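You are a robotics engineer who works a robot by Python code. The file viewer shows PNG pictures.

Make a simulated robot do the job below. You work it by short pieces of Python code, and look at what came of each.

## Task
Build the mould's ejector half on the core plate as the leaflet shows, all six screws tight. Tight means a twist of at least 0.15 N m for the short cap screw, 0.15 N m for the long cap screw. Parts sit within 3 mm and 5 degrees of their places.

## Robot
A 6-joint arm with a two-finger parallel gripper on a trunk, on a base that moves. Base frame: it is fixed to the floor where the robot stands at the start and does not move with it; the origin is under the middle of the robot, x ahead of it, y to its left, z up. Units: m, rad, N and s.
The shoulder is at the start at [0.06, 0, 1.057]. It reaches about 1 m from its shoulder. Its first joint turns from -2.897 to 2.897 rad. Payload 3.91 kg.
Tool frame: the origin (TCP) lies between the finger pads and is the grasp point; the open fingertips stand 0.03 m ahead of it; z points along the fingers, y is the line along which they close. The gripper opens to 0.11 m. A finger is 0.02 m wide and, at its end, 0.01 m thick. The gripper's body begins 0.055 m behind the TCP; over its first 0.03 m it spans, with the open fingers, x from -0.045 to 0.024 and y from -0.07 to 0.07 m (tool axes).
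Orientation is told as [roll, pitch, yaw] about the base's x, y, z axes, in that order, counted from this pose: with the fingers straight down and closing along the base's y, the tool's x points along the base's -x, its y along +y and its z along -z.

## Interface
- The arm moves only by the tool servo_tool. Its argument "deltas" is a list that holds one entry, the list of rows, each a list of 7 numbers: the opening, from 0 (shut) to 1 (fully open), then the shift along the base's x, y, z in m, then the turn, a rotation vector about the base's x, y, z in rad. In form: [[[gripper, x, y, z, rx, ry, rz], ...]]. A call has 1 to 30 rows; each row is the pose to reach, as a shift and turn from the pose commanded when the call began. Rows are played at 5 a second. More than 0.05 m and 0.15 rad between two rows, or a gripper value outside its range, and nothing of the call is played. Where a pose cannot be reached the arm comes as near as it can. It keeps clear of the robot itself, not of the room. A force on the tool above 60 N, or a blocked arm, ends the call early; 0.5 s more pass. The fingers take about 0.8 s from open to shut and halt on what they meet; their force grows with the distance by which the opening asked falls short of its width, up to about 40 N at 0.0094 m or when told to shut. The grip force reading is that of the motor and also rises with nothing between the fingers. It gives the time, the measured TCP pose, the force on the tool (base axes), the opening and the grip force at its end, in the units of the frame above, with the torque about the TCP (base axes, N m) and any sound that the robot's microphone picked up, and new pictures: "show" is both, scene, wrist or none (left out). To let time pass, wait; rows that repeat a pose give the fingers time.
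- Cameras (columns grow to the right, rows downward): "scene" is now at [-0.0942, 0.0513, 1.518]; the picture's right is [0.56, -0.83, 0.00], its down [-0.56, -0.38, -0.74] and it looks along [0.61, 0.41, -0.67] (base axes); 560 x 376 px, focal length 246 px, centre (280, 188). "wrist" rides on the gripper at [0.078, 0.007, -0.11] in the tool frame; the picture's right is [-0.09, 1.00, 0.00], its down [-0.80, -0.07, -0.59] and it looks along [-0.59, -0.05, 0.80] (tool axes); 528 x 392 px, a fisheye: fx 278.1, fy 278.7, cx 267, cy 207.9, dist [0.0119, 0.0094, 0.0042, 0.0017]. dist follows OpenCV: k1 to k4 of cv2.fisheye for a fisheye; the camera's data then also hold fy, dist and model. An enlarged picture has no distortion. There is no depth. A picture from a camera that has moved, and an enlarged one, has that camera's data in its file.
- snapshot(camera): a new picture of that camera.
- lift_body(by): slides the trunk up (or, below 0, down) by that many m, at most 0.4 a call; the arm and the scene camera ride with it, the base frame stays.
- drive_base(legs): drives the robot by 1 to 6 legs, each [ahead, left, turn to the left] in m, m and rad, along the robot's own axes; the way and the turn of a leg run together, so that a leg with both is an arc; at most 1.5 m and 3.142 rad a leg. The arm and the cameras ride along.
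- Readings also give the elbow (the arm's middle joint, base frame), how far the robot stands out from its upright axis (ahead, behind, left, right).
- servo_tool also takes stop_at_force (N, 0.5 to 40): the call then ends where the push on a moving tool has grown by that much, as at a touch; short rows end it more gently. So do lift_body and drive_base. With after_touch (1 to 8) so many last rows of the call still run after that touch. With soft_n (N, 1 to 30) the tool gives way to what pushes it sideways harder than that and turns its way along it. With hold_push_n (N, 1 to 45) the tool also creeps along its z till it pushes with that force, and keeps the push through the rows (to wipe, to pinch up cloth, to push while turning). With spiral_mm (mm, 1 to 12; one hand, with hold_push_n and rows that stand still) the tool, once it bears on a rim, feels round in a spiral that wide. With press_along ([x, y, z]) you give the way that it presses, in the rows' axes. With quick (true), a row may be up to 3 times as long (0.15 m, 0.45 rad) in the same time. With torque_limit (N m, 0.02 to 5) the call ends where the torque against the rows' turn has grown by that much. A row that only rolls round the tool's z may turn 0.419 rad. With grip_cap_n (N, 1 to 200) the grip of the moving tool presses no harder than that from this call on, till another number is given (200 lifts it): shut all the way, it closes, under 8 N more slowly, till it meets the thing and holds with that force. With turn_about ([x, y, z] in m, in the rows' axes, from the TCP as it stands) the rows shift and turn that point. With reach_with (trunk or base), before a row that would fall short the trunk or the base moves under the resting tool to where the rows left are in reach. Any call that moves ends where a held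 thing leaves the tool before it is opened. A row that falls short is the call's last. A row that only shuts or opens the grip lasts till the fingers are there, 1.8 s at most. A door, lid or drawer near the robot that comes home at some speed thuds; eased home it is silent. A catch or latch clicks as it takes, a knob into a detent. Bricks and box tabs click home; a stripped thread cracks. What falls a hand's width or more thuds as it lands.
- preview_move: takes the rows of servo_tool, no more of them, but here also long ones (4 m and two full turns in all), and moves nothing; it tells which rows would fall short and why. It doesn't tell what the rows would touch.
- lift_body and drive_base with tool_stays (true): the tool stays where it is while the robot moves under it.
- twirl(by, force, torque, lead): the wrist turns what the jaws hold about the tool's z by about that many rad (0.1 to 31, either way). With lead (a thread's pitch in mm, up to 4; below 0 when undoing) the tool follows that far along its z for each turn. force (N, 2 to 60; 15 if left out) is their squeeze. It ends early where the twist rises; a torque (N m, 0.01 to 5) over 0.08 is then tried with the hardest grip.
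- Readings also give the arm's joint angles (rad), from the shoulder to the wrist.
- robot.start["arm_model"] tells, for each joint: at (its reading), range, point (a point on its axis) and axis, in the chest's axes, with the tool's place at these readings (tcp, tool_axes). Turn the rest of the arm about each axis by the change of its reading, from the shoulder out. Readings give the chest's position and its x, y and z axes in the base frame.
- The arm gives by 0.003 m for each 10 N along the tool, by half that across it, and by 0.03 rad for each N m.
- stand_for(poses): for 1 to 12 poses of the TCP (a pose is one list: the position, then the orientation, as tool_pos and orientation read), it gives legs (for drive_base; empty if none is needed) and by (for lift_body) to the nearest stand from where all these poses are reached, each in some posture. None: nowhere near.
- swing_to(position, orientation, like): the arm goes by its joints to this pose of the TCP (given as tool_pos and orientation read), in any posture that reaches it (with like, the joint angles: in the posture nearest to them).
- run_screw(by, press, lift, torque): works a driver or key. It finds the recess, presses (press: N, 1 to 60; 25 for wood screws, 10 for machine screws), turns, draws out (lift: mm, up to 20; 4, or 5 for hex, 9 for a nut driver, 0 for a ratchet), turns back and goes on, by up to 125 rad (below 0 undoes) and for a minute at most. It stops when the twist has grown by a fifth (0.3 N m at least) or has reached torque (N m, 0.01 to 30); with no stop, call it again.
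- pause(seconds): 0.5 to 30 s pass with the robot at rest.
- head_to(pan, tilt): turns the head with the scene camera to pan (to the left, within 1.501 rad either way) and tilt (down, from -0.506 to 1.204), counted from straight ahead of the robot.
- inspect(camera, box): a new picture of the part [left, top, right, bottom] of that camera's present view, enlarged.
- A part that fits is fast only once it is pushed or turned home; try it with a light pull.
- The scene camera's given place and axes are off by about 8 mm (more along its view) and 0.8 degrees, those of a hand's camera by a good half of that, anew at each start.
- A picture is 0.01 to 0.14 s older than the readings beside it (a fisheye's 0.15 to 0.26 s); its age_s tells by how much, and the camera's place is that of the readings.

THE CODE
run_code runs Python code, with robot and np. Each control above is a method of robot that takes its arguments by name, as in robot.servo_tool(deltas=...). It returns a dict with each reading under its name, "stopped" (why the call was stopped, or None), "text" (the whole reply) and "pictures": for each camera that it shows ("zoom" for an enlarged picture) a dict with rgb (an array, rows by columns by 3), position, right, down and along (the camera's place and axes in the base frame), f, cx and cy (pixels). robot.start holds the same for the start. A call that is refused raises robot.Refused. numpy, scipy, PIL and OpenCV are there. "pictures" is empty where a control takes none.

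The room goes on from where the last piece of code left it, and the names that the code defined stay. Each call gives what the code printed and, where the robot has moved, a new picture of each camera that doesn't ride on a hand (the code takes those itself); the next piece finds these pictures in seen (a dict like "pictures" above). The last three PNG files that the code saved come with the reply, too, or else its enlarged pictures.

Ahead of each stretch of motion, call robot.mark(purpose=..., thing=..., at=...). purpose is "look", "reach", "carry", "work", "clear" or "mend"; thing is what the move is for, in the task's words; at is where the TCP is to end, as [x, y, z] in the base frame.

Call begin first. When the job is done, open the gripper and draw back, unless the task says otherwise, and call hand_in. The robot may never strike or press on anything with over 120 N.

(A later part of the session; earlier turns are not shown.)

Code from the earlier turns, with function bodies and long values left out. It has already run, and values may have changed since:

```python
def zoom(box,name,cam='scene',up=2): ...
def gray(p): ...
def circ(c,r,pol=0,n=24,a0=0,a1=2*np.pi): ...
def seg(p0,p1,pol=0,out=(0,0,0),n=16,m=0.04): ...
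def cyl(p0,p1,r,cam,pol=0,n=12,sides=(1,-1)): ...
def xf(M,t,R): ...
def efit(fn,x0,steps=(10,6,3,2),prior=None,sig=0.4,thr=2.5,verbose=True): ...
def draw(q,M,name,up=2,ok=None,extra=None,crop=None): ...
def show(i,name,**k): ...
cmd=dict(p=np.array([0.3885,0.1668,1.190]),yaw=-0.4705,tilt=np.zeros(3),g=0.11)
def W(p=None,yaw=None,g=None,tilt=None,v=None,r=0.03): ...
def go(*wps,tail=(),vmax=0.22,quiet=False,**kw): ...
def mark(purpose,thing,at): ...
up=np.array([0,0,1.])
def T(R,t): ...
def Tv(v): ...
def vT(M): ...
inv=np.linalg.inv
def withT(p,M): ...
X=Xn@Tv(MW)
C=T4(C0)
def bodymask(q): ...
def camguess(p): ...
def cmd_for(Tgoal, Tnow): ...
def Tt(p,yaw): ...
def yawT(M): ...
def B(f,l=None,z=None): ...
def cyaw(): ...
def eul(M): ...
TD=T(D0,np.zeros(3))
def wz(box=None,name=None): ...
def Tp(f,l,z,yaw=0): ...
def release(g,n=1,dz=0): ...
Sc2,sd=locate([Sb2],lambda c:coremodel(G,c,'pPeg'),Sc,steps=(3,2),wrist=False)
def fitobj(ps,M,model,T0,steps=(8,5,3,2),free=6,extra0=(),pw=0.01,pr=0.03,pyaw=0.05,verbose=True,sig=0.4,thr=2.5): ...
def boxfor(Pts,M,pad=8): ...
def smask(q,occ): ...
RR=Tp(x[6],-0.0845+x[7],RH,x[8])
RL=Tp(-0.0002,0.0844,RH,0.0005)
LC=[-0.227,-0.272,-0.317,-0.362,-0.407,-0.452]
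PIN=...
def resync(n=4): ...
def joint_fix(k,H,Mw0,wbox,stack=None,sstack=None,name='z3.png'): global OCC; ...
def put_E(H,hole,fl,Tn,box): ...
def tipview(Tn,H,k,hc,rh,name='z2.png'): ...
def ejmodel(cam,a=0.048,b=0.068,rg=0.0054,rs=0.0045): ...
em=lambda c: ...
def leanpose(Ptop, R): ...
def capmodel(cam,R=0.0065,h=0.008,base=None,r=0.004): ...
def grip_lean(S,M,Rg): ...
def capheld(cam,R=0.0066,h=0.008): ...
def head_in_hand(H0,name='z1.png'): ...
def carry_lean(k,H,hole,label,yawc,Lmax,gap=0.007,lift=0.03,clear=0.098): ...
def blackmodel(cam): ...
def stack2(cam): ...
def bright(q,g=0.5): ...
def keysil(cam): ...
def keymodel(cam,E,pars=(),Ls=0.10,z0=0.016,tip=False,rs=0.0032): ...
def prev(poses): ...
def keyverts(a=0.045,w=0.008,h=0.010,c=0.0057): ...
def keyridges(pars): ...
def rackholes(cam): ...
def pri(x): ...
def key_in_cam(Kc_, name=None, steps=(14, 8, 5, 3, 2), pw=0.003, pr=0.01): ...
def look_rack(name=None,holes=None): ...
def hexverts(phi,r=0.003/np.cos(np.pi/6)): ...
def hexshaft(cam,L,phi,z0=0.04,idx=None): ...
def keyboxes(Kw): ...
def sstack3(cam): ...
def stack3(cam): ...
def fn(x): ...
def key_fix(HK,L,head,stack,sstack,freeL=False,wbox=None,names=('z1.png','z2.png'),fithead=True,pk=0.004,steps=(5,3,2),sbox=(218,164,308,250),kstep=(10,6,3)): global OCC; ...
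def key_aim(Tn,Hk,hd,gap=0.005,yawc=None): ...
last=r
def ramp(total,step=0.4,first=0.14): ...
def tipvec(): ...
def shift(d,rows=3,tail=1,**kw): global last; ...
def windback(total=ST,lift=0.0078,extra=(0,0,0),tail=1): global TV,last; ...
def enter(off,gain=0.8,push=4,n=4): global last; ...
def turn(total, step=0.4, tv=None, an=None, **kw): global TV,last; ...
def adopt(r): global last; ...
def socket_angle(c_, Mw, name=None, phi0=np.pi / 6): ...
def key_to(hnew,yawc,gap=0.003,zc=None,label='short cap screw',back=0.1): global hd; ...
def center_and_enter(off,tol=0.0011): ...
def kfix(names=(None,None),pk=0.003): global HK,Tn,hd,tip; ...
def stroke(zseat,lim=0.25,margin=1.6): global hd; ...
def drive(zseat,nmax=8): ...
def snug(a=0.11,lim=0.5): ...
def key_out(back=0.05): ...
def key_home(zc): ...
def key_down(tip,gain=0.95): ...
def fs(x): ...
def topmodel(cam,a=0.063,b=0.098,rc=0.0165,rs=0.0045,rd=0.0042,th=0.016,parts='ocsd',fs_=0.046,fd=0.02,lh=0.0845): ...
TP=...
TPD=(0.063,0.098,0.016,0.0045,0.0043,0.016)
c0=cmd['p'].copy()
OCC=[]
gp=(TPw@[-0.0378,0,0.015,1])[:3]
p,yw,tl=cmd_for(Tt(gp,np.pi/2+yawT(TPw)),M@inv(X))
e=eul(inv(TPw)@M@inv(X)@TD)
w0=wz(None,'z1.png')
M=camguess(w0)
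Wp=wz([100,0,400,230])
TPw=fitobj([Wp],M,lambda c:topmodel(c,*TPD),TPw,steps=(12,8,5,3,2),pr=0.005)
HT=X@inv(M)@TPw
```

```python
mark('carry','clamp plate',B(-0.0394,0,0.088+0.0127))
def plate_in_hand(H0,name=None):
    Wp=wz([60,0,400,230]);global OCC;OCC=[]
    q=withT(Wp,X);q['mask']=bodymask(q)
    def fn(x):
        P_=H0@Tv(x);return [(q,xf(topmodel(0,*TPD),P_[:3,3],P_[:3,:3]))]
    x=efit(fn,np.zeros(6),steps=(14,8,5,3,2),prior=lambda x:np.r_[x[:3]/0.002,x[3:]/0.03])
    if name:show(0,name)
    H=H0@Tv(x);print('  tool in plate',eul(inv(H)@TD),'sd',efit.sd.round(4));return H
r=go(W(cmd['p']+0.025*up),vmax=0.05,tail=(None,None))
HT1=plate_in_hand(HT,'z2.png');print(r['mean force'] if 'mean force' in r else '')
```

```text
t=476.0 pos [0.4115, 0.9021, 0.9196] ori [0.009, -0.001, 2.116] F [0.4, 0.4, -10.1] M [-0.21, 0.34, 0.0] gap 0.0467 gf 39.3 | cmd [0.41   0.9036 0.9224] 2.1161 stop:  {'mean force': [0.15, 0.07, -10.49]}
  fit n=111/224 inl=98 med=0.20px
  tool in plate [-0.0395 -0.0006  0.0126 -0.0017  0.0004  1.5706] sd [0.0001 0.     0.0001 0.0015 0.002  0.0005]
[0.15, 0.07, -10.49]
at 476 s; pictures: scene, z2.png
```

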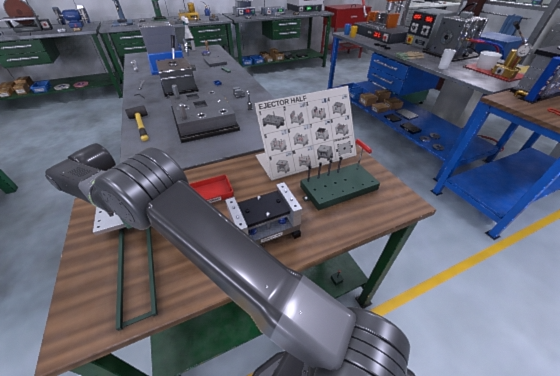

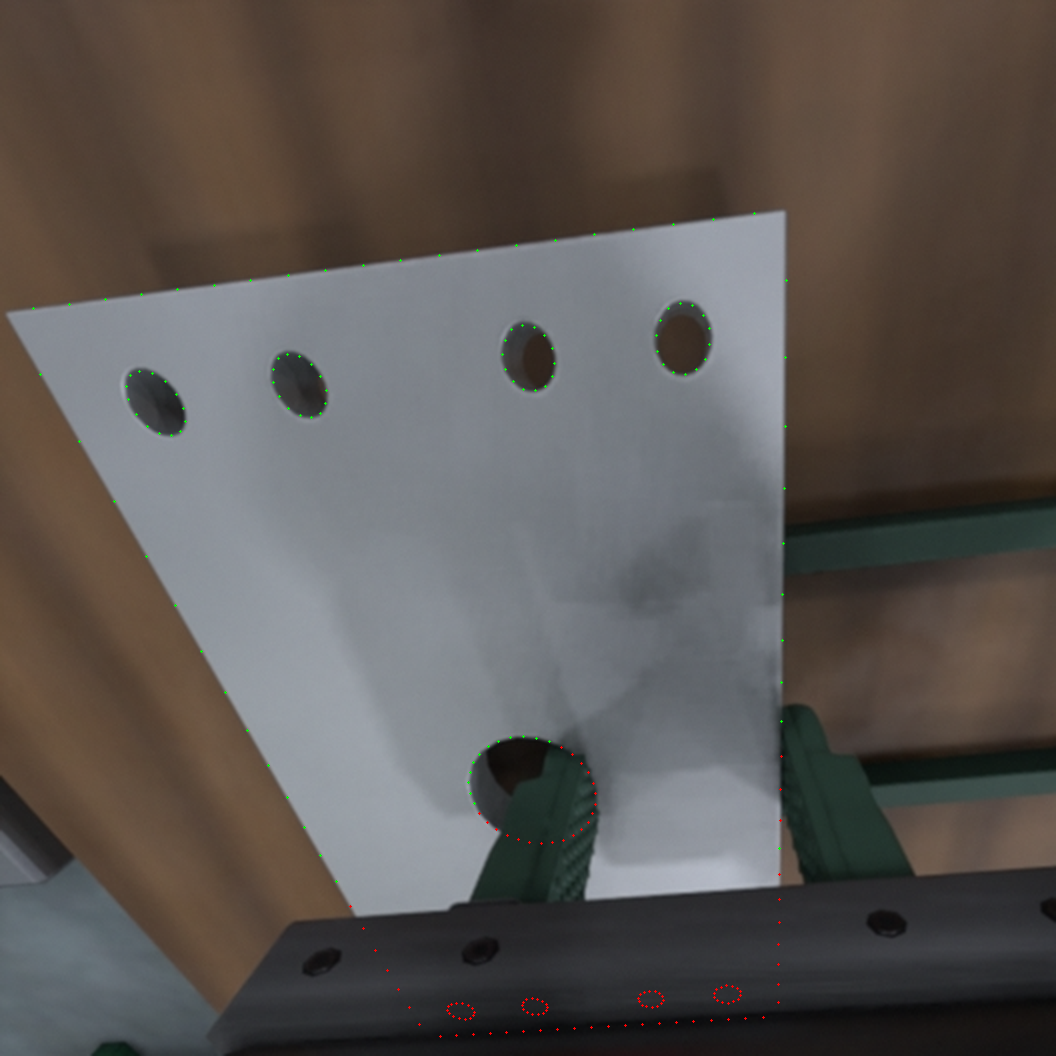

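```python
HT=HT1.copy();M=camguess(wz());Tn=M@inv(X)
ZT=0.088
Pg=Tp(0,0,0.087+0.016);p,yw,tl=cmd_for(Pg@inv(HT),Tn);c0=cmd['p'].copy();print(tl,yw)
zt=p[2]+0.024
r=go(W(c0+0.04*up,r=0.035),W(np.r_[B(0.10,0.27,0)[:2],zt],yw,tilt=tl,r=0.07),W(np.r_[p[:2],zt],r=0.018),W(p+0.005*up,r=0),W(p,v=0.015),tail=(None,None),vmax=0.18)
w0=wz(None,'z1.png');Sm=zoom([218,166,308,256],'z2.png');HT1=plate_in_hand(HT,'z3.png')
```

```text
[ 0.0066 -0.0088 -0.    ] 2.1154967981322086
t=480.7 pos [0.421, 0.454, 1.0156] ori [-0.007, 0.004, 2.113] F [0.2, -0.9, -10.4] M [-0.21, 0.35, 0.05] gap 0.0467 gf 39.3 | cmd [0.4225 0.4552 1.0191] 2.1155 stop:  {'mean force': [0.13, 0.12, -10.45]}
  fit n=111/224 inl=97 med=0.26px
  tool in plate [-0.0395 -0.0005  0.0128 -0.0001  0.0006  1.5702] sd [0.0001 0.     0.0001 0.0016 0.0021 0.0005]
at 481 s; pictures: scene, z1.png, z2.png, z3.png
```

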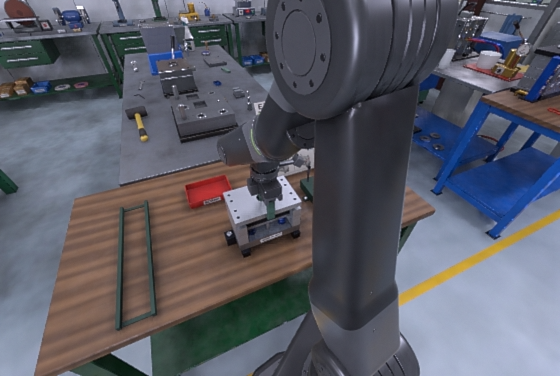

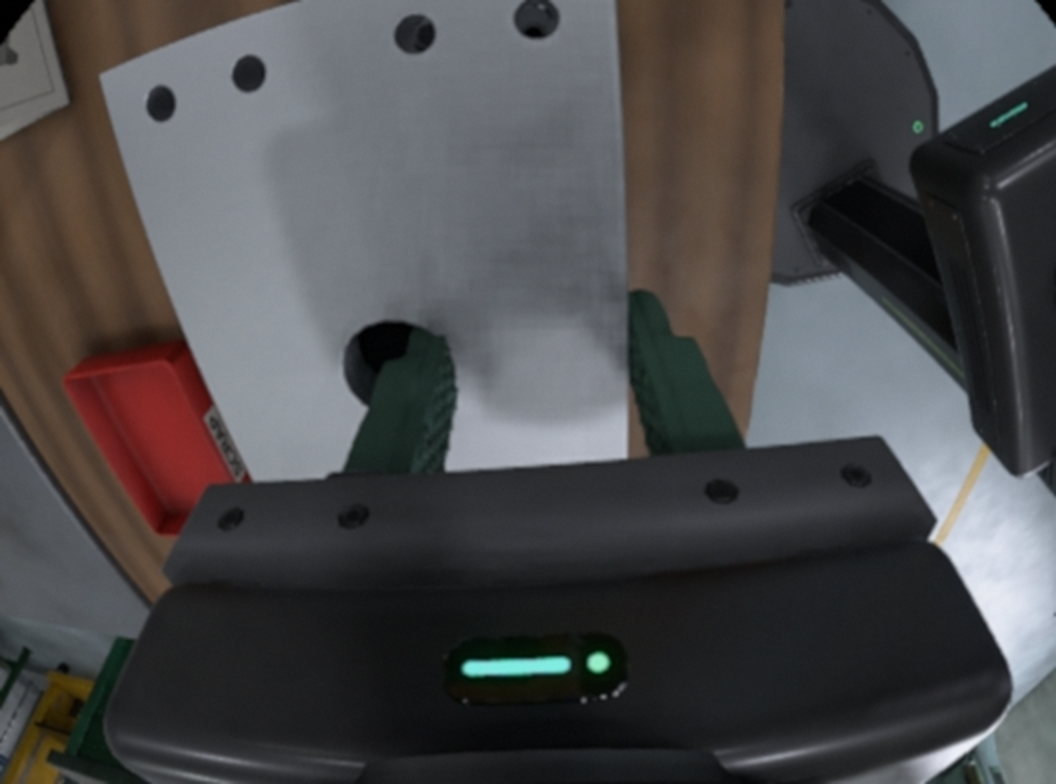

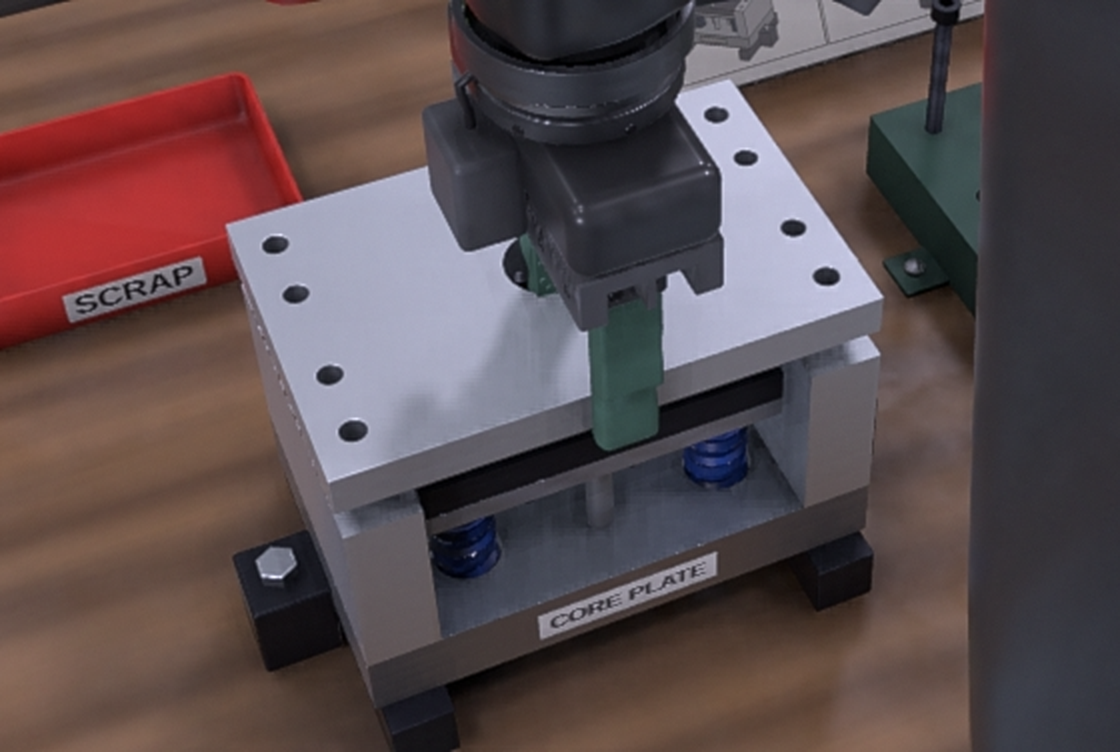

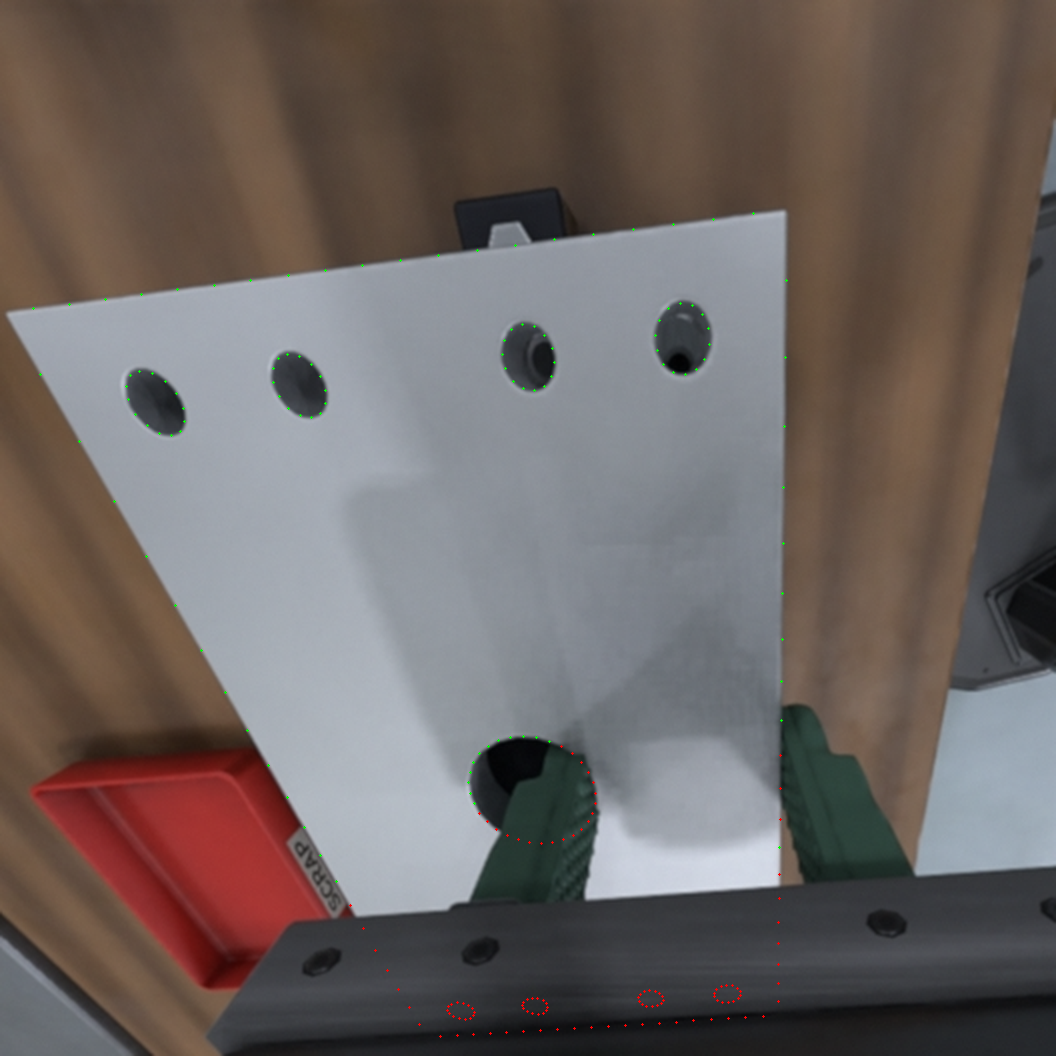

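```python
HT=HT@Tv(0.5*vT(inv(HT)@HT1))
def frontmodel(cam):
    o=[seg((-0.063,-0.068,0),(-0.063,0.068,0),0,(-1,0,0),24)]
    for R_ in (RR,RL):
        m=[seg((-0.063,-0.0135,0),(-0.063,0.0135,0),0,(-1,0,0),12,0.1),seg((-0.063,0.01355,-0.004),(-0.063,0.01355,-0.068),0,(0,1,0),16),seg((-0.063,-0.01355,-0.004),(-0.063,-0.01355,-0.068),0,(0,-1,0),16)]
        o.append(xf(np.vstack(m),R_[:3,3],R_[:3,:3]))
    return np.vstack(o)
def handboxes(Tn): return [(Tn,(-0.05,-0.075,-0.30),(0.045,0.075,-0.05)),(Tn,(-0.016,-0.045,-0.06),(0.016,0.045,0.034)),(Tn,(-0.07,-0.07,-0.35),(0.11,0.07,-0.09))]
def plate_fix(names=('z1.png','z2.png'),held=True):
    w0=wz();T0=camguess(w0)@inv(X);Sm=zoom([218,170,308,256],'t.png');gray(Sm)
    occ=handboxes(T0)
    def fs(x): Ms=Sc2@Tv(x);return [(smask(withT(Sm,Ms),occ),frontmodel(0))]
    xs=efit(fs,np.zeros(6),steps=(6,4,3,2),prior=lambda x:np.r_[x[:3]/0.001,x[3:6]/0.0015],thr=1.0,verbose=False)
    def fn(x):
        Ms=Sc2@Tv(x[:6]);P_=T0@Tv(x[6:12])@HT
        return fs(x[:6])+[(smask(withT(Sm,Ms),occ),xf(topmodel(0,*TPD,parts='osdb'),P_[:3,3],P_[:3,:3]))]
    x=efit(fn,np.r_[xs,np.zeros(6)],steps=(8,5,3,2),prior=lambda x:np.r_[x[:3]/0.001,x[3:6]/0.0015,x[6:9]/0.0008,x[9:12]/0.002],thr=1.5)
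    Tn=T0@Tv(x[6:12]);P_=Tn@HT;print('  plate',(eul(P_)*1e3).round(2),'readings',(eul(T0@HT)*1e3).round(2),'sd',(efit.sd[6:]*1e3).round(2))
    if names[0]:draw(efit.V[0][0],np.vstack([v[1] for v in efit.V]),names[0],ok=np.concatenate([a[2] for a in efit.A]))
    if names[1]:
        Wh=wz([192,0,286,34]);ex=np.vstack([xf(np.vstack([circ((-0.046,0,0),0.00445,n=30),circ((-0.02,0,0.009),0.003,n=20),circ((-0.046,0,-0.072),0.004,n=16)]),RR[:3,3],RR[:3,:3])])
        draw(bright(withT(Wh,Tn@X),0.6),xf(topmodel(0,*TPD,parts='sd'),P_[:3,3],P_[:3,:3]),names[1],extra=ex)
    return Tn,P_
Tn,P_=plate_fix()
```

```text
fit n=223/324 inl=220 med=0.14px
  plate [ -1.57   1.4  103.28  -1.25  -7.94  -1.25] readings [ -1.48   2.26 103.4   -2.64  -6.28  -1.95] sd [0.11 0.29 0.34 1.3  1.23 1.03]
at 481 s; pictures: t.png, z1.png, z2.png
```

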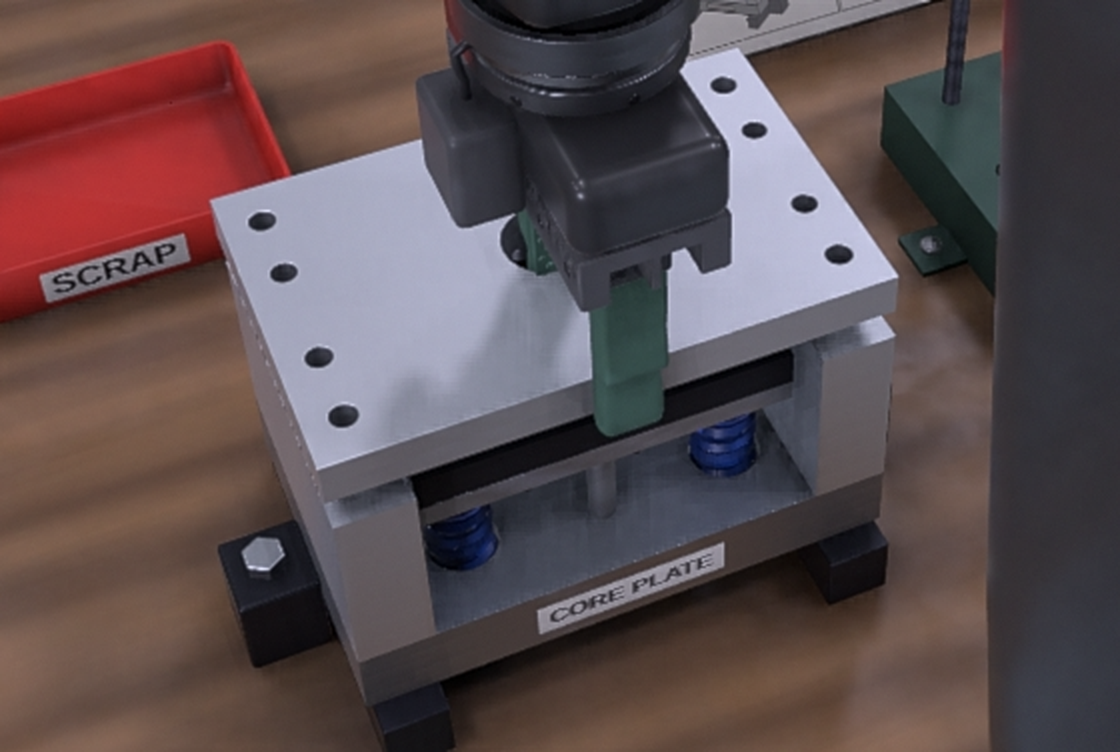

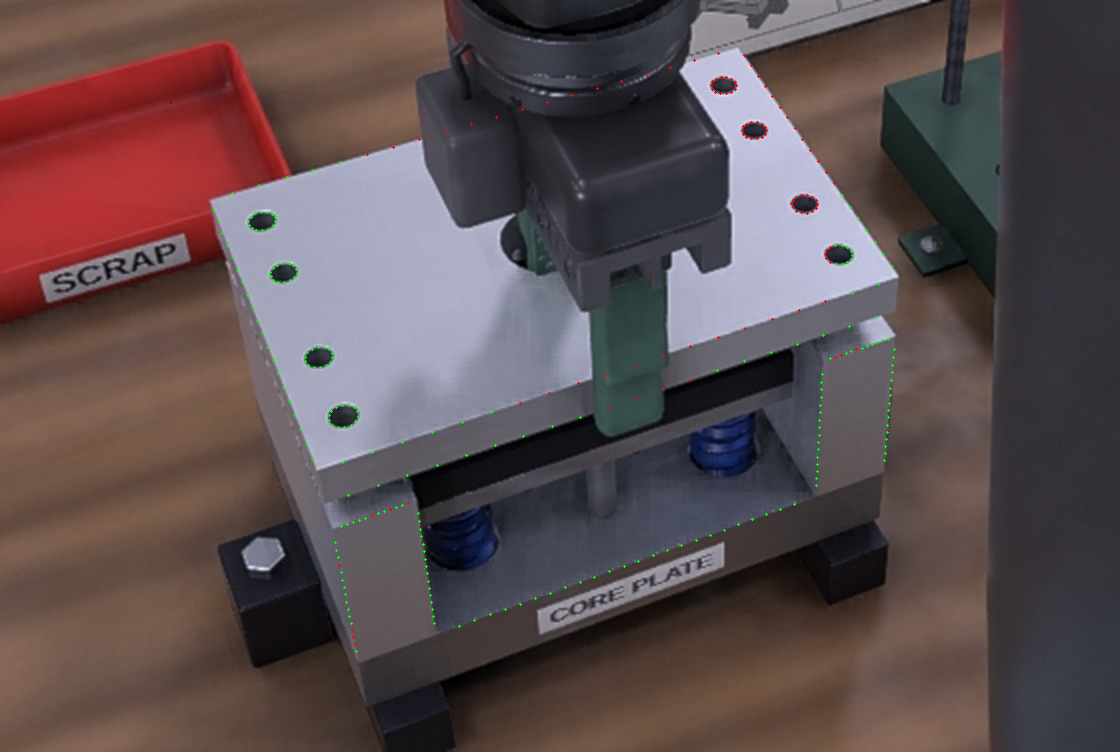

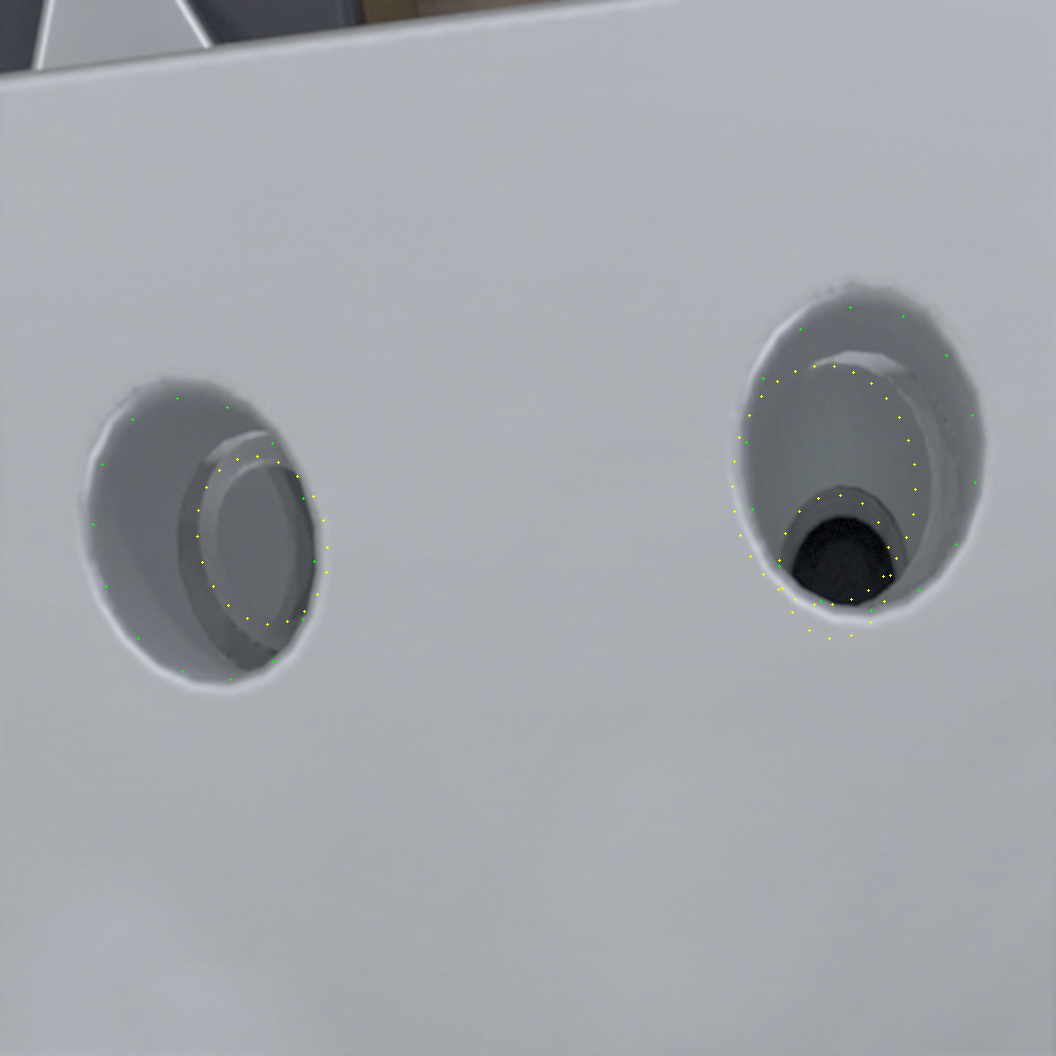

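```python
Pn=Tp(0.0002,-0.0002,0)@P_
p,yw,tl=cmd_for(Tp(0,0,Pn[2,3])@inv(HT),Pn@inv(HT));p=cmd['p']+0.9*(p-cmd['p']);tl=cmd['tilt']+0.7*(tl-cmd['tilt'])
dz=Pn[2,3]-(0.0765+0.016)
r=go(W(p-0.002*up,yw,tilt=tl,r=0,v=0.006),W(p-dz*up),vmax=0.012,stop_at_force=6,tail=(None,None))
def handboxes(Tn): return [(Tn,(-0.05,-0.075,-0.30),(0.028,0.075,-0.05)),(Tn,(-0.016,-0.045,-0.06),(0.016,0.045,0.034)),(Tn,(-0.05,-0.05,-0.35),(0.05,0.05,-0.09))]
Tn,P_=plate_fix()
```

```text
STOPPED stopped in row 7: the force on the tool changed by as much as was asked; the commanded pose now lies on the row's line, as far along as the tool got
t=482.7 pos [0.424, 0.4532, 1.0084] ori [-0.005, -0.003, 2.115] F [-0.3, -0.3, -11.5] M [-0.2, 0.36, 0.07] gap 0.0467 gf 39.8 | cmd [0.4242 0.4549 1.0086] 2.1167 stop: stopped in row 7: the force on the tool changed by as much as was aske {}
  fit n=261/324 inl=255 med=0.16px
  plate [-0.69 -0.18 95.44  3.24 -6.76  0.01] readings [-0.15  0.28 95.23  2.39 -4.    0.13] sd [0.11 0.26 0.33 1.25 1.18 1.03]
at 483 s; pictures: scene, t.png, z1.png, z2.png
```

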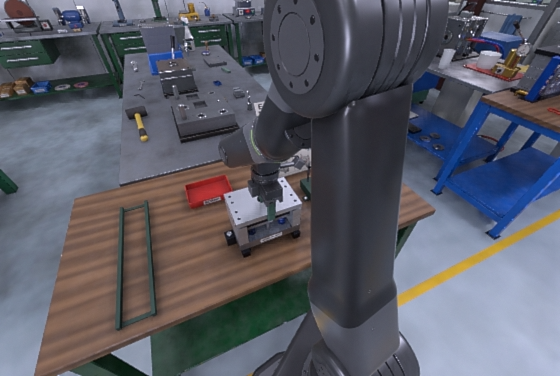

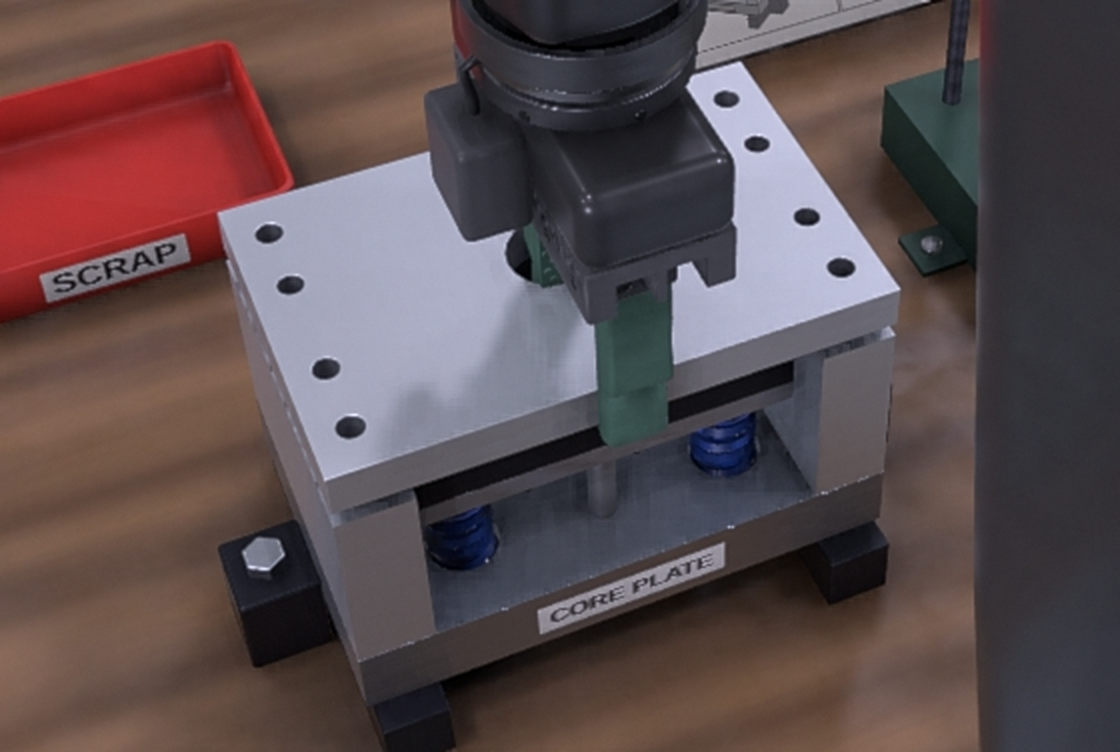

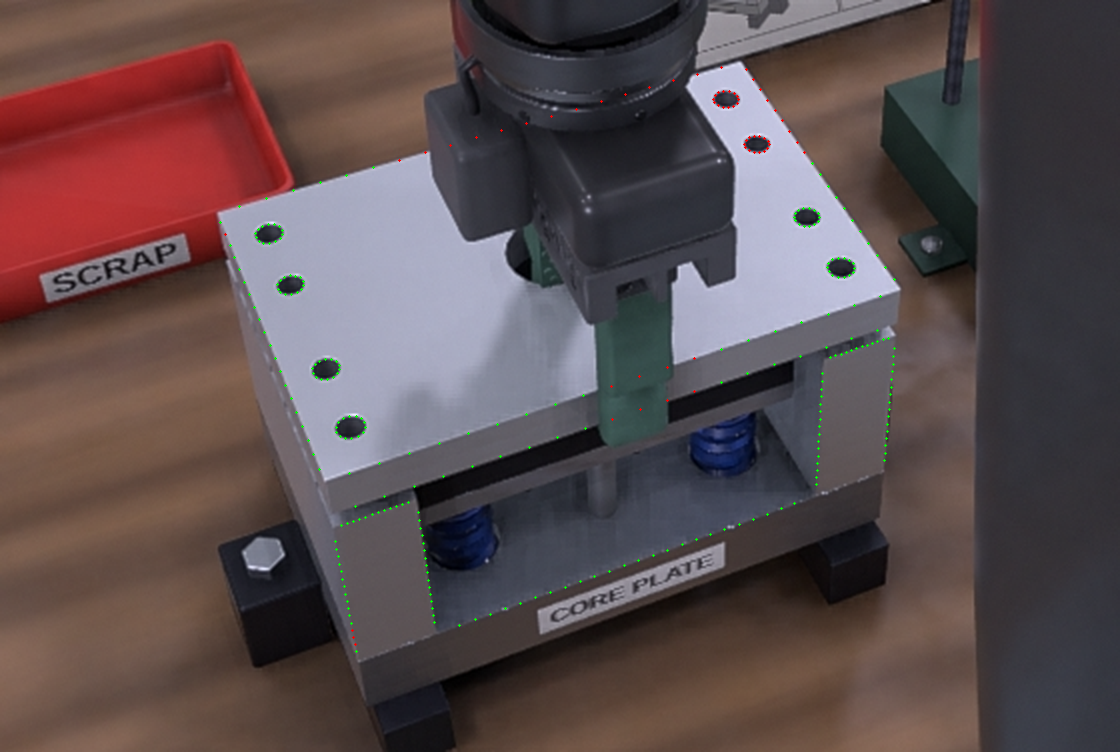

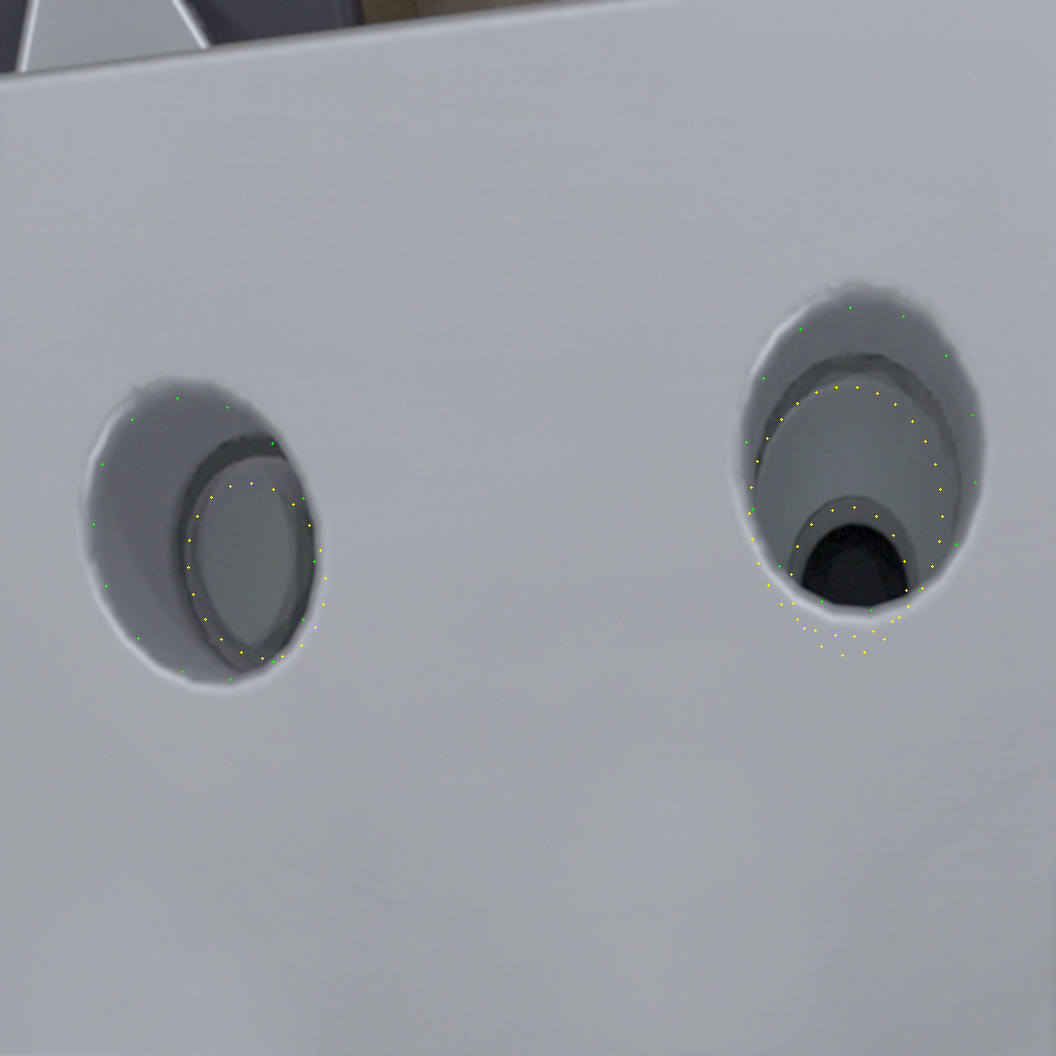

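```python
Pn=P_.copy()
p,yw,tl=cmd_for(Tp(-0.0002,0,Pn[2,3])@inv(HT),Pn@inv(HT));tl=cmd['tilt']+0.5*(tl-cmd['tilt'])
dz=Pn[2,3]-0.088
r=go(W(p-0.001*up,tilt=tl,r=0,v=0.004),W(p-(dz+0.001)*up),vmax=0.007,stop_at_force=14,tail=(None,None))
Tn,P_=plate_fix()
```

```text
t=484.6 pos [0.4248, 0.4548, 1.0036] ori [-0.003, -0.003, 2.115] F [-1.0, -1.6, -4.0] M [-0.48, 0.53, -0.02] gap 0.0467 gf 40.0 | cmd [0.4246 0.4554 1.0004] 2.1167 stop:  {'mean force': [-1.79, -1.32, -4.54]}
  fit n=257/324 inl=239 med=0.14px
  plate [ 0.32 -0.19 89.31  1.45 -2.19 -0.08] readings [ 0.91  0.59 89.83  2.32 -1.97 -0.04] sd [0.12 0.26 0.35 1.25 1.22 1.08]
at 485 s; pictures: scene, t.png, z1.png, z2.png
```

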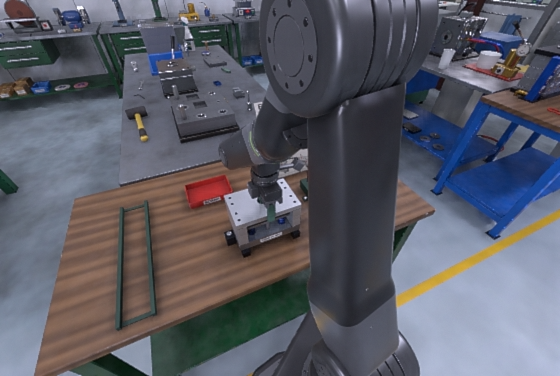

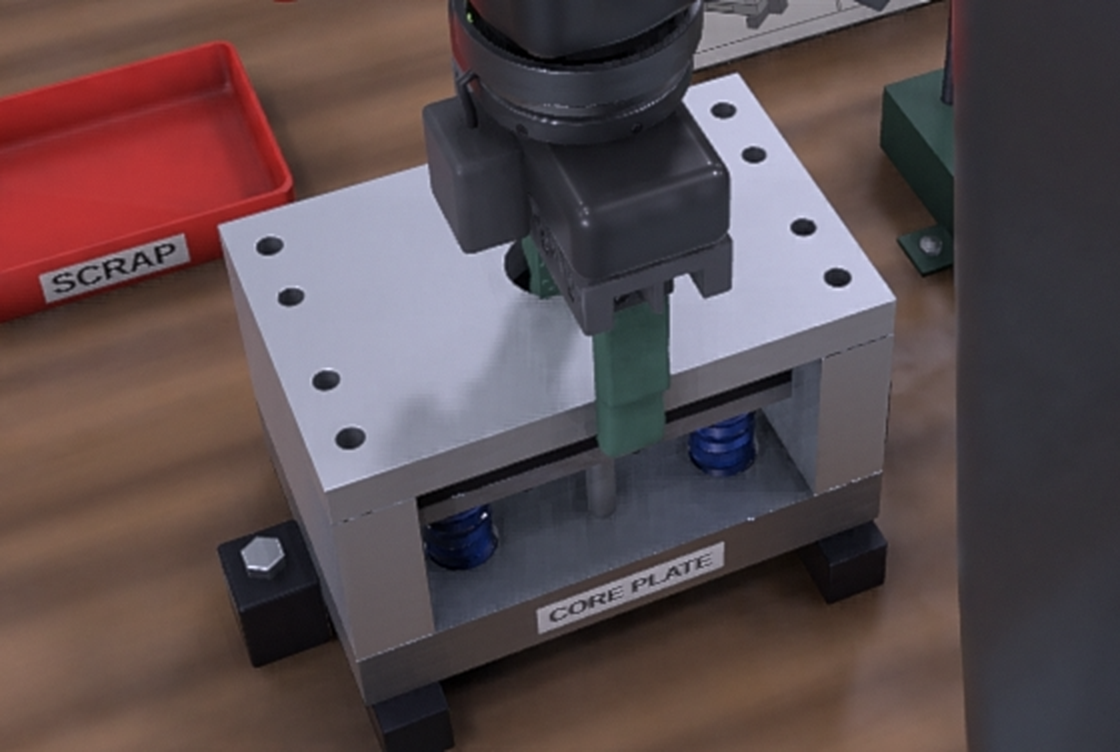

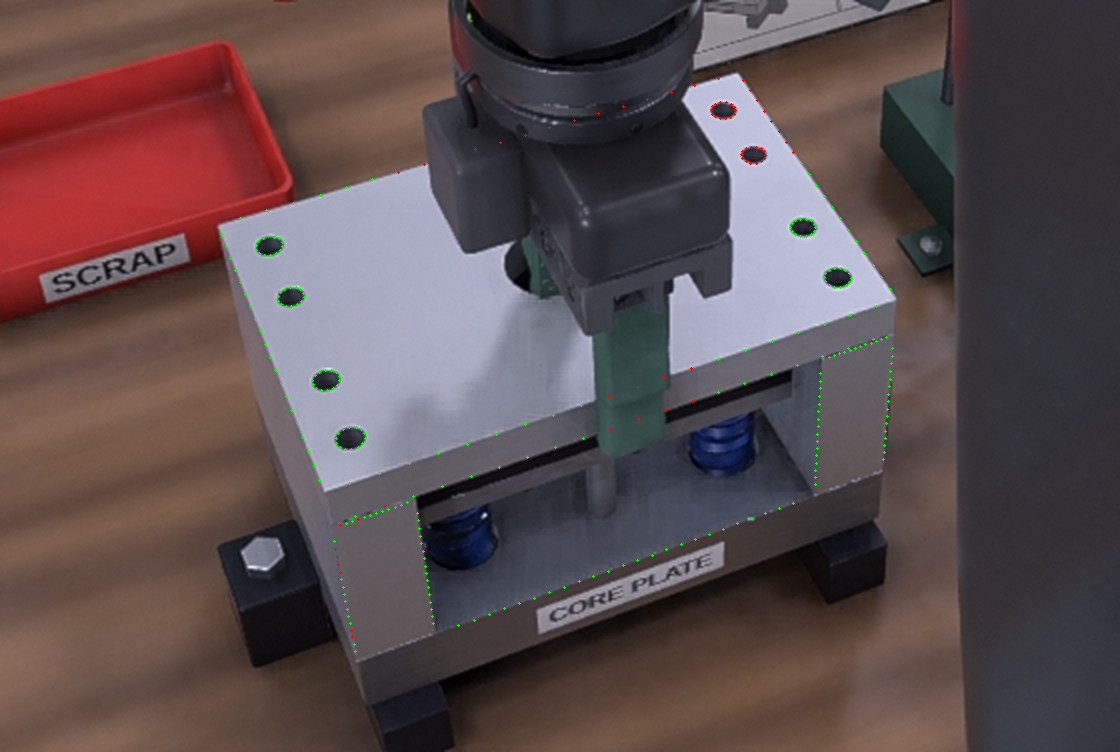

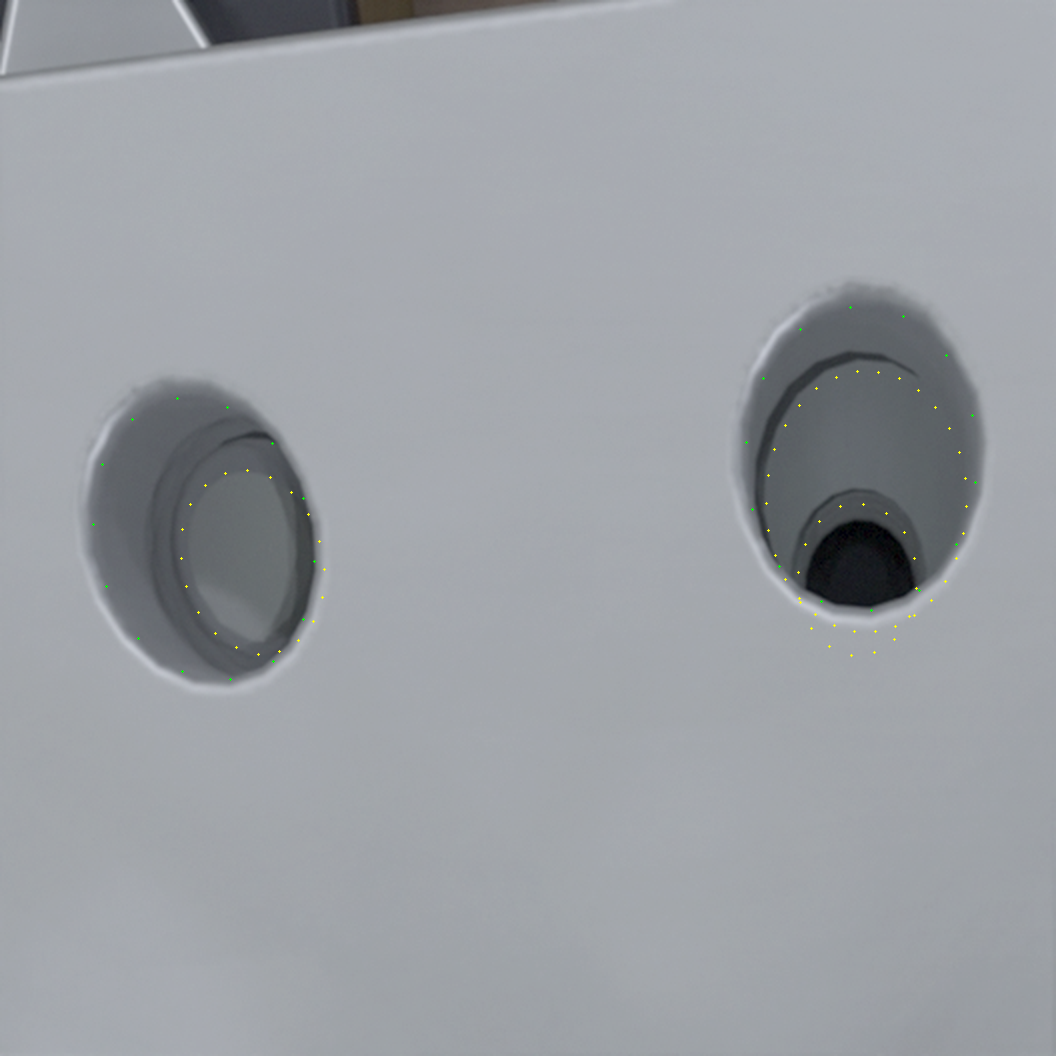

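```python
PIN['L'].update(f=0.1203,z=0.058,L=0.098)
def goto_long(i,prev,g_rel,zclear=0.138,yawc=np.pi/2,dz=0):
    c0=(inv(C)@np.r_[last['tool_pos'],1])[:3];d=PIN['L'];cp=cmd['p'].copy()
    mark('clear',prev,B(c0[0],c0[1],zclear))
    if g_rel:release(g_rel,dz=dz)
    P=np.array([d['f'],LC[i]-0.0002,d['z']]);mark('reach','long cap screw',B(P)+0.0235*up)
    go(W(np.r_[cp[:2],B(0,0,zclear+0.004)[2]],r=0.014),W(B(P[0]-0.004,P[1]+0.006,zclear),cyaw()+yawc,0.029,np.zeros(3),r=0.02),W(B(P)+0.05*up),tail=(None,None))
    M=camguess(wz());return find_long(P,M),M
def longmodel(cam,L=0.062):
    return np.vstack([capmodel(cam,0.0066),cyl((0,0,-0.026),(0,0,-0.008-L),0.004,cam,0,12)])
def find_long(P,M,name='z1.png'):
    global OCC
    OCC=[];ws=wz(boxfor(xf(longmodel(M[:3,3]-P),P,np.eye(3)),M,18))
    S=fitobj([ws],M,longmodel,T(np.eye(3),P),steps=(24,14,8,4,3),pw=np.array([0.004,0.004,0.0005]),pr=0.01,pyaw=1e-4,sig=0.8,thr=0.8)
    if name:show(0,name)
    print('  screw',eul(S),'vs expected',(S[:3,3]-P).round(4));return S
S,M=goto_long(0,'clamp plate',0.058,dz=-0.0008)
Sm=zoom([218,170,308,256],'t.png');gray(Sm)
def fs(x): Ms=Sc2@Tv(x);return [(withT(Sm,Ms),frontmodel(0))]
xs=efit(fs,np.zeros(6),steps=(6,4,3,2),prior=lambda x:np.r_[x[:3]/0.001,x[3:6]/0.0015],thr=1.0)
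def fn(x):
    Ms=Sc2@Tv(x[:6]);P_=Tp(0,0,0.088)@Tv(x[6:12]);return fs(x[:6])+[(withT(Sm,Ms),xf(topmodel(0,*TPD,parts='ocsd'),P_[:3,3],P_[:3,:3]))]
x=efit(fn,np.r_[xs,np.zeros(6)],steps=(6,3,2),prior=lambda x:np.r_[x[:3]/0.001,x[3:6]/0.0015,x[6:9]/0.002,x[9:12]/0.005]);print((x[6:]*1e3).round(2),(efit.sd[6:]*1e3).round(2))
zoom([222,196,304,256],'z2.png');zoom([226,204,262,240],'z3.png');
```

```text
t=489.5 pos [0.6796, 0.3423, 1.0085] ori [-0.002, -0.006, 2.116] F [-0.5, -0.2, -0.1] M [0.0, 0.02, -0.04] gap 0.0288 gf 0.0 | cmd [0.6782 0.3427 1.0087] 2.1152 stop:  {'mean force': [0.12, 0.04, 0.01]}
  fit n=76/76 inl=63 med=0.20px
  screw [ 0.1196 -0.2267  0.0576  0.0124  0.0004  0.    ] vs expected [-0.0007  0.0005 -0.0004]
  fit n=108/112 inl=94 med=0.13px
  fit n=322/336 inl=310 med=0.12px
[ 0.43 -0.22  1.18  0.01 -2.69 -1.7 ] [0.3  0.14 0.39 1.29 1.24 1.16]
at 490 s; pictures: scene, t.png, z2.png, z3.png
```

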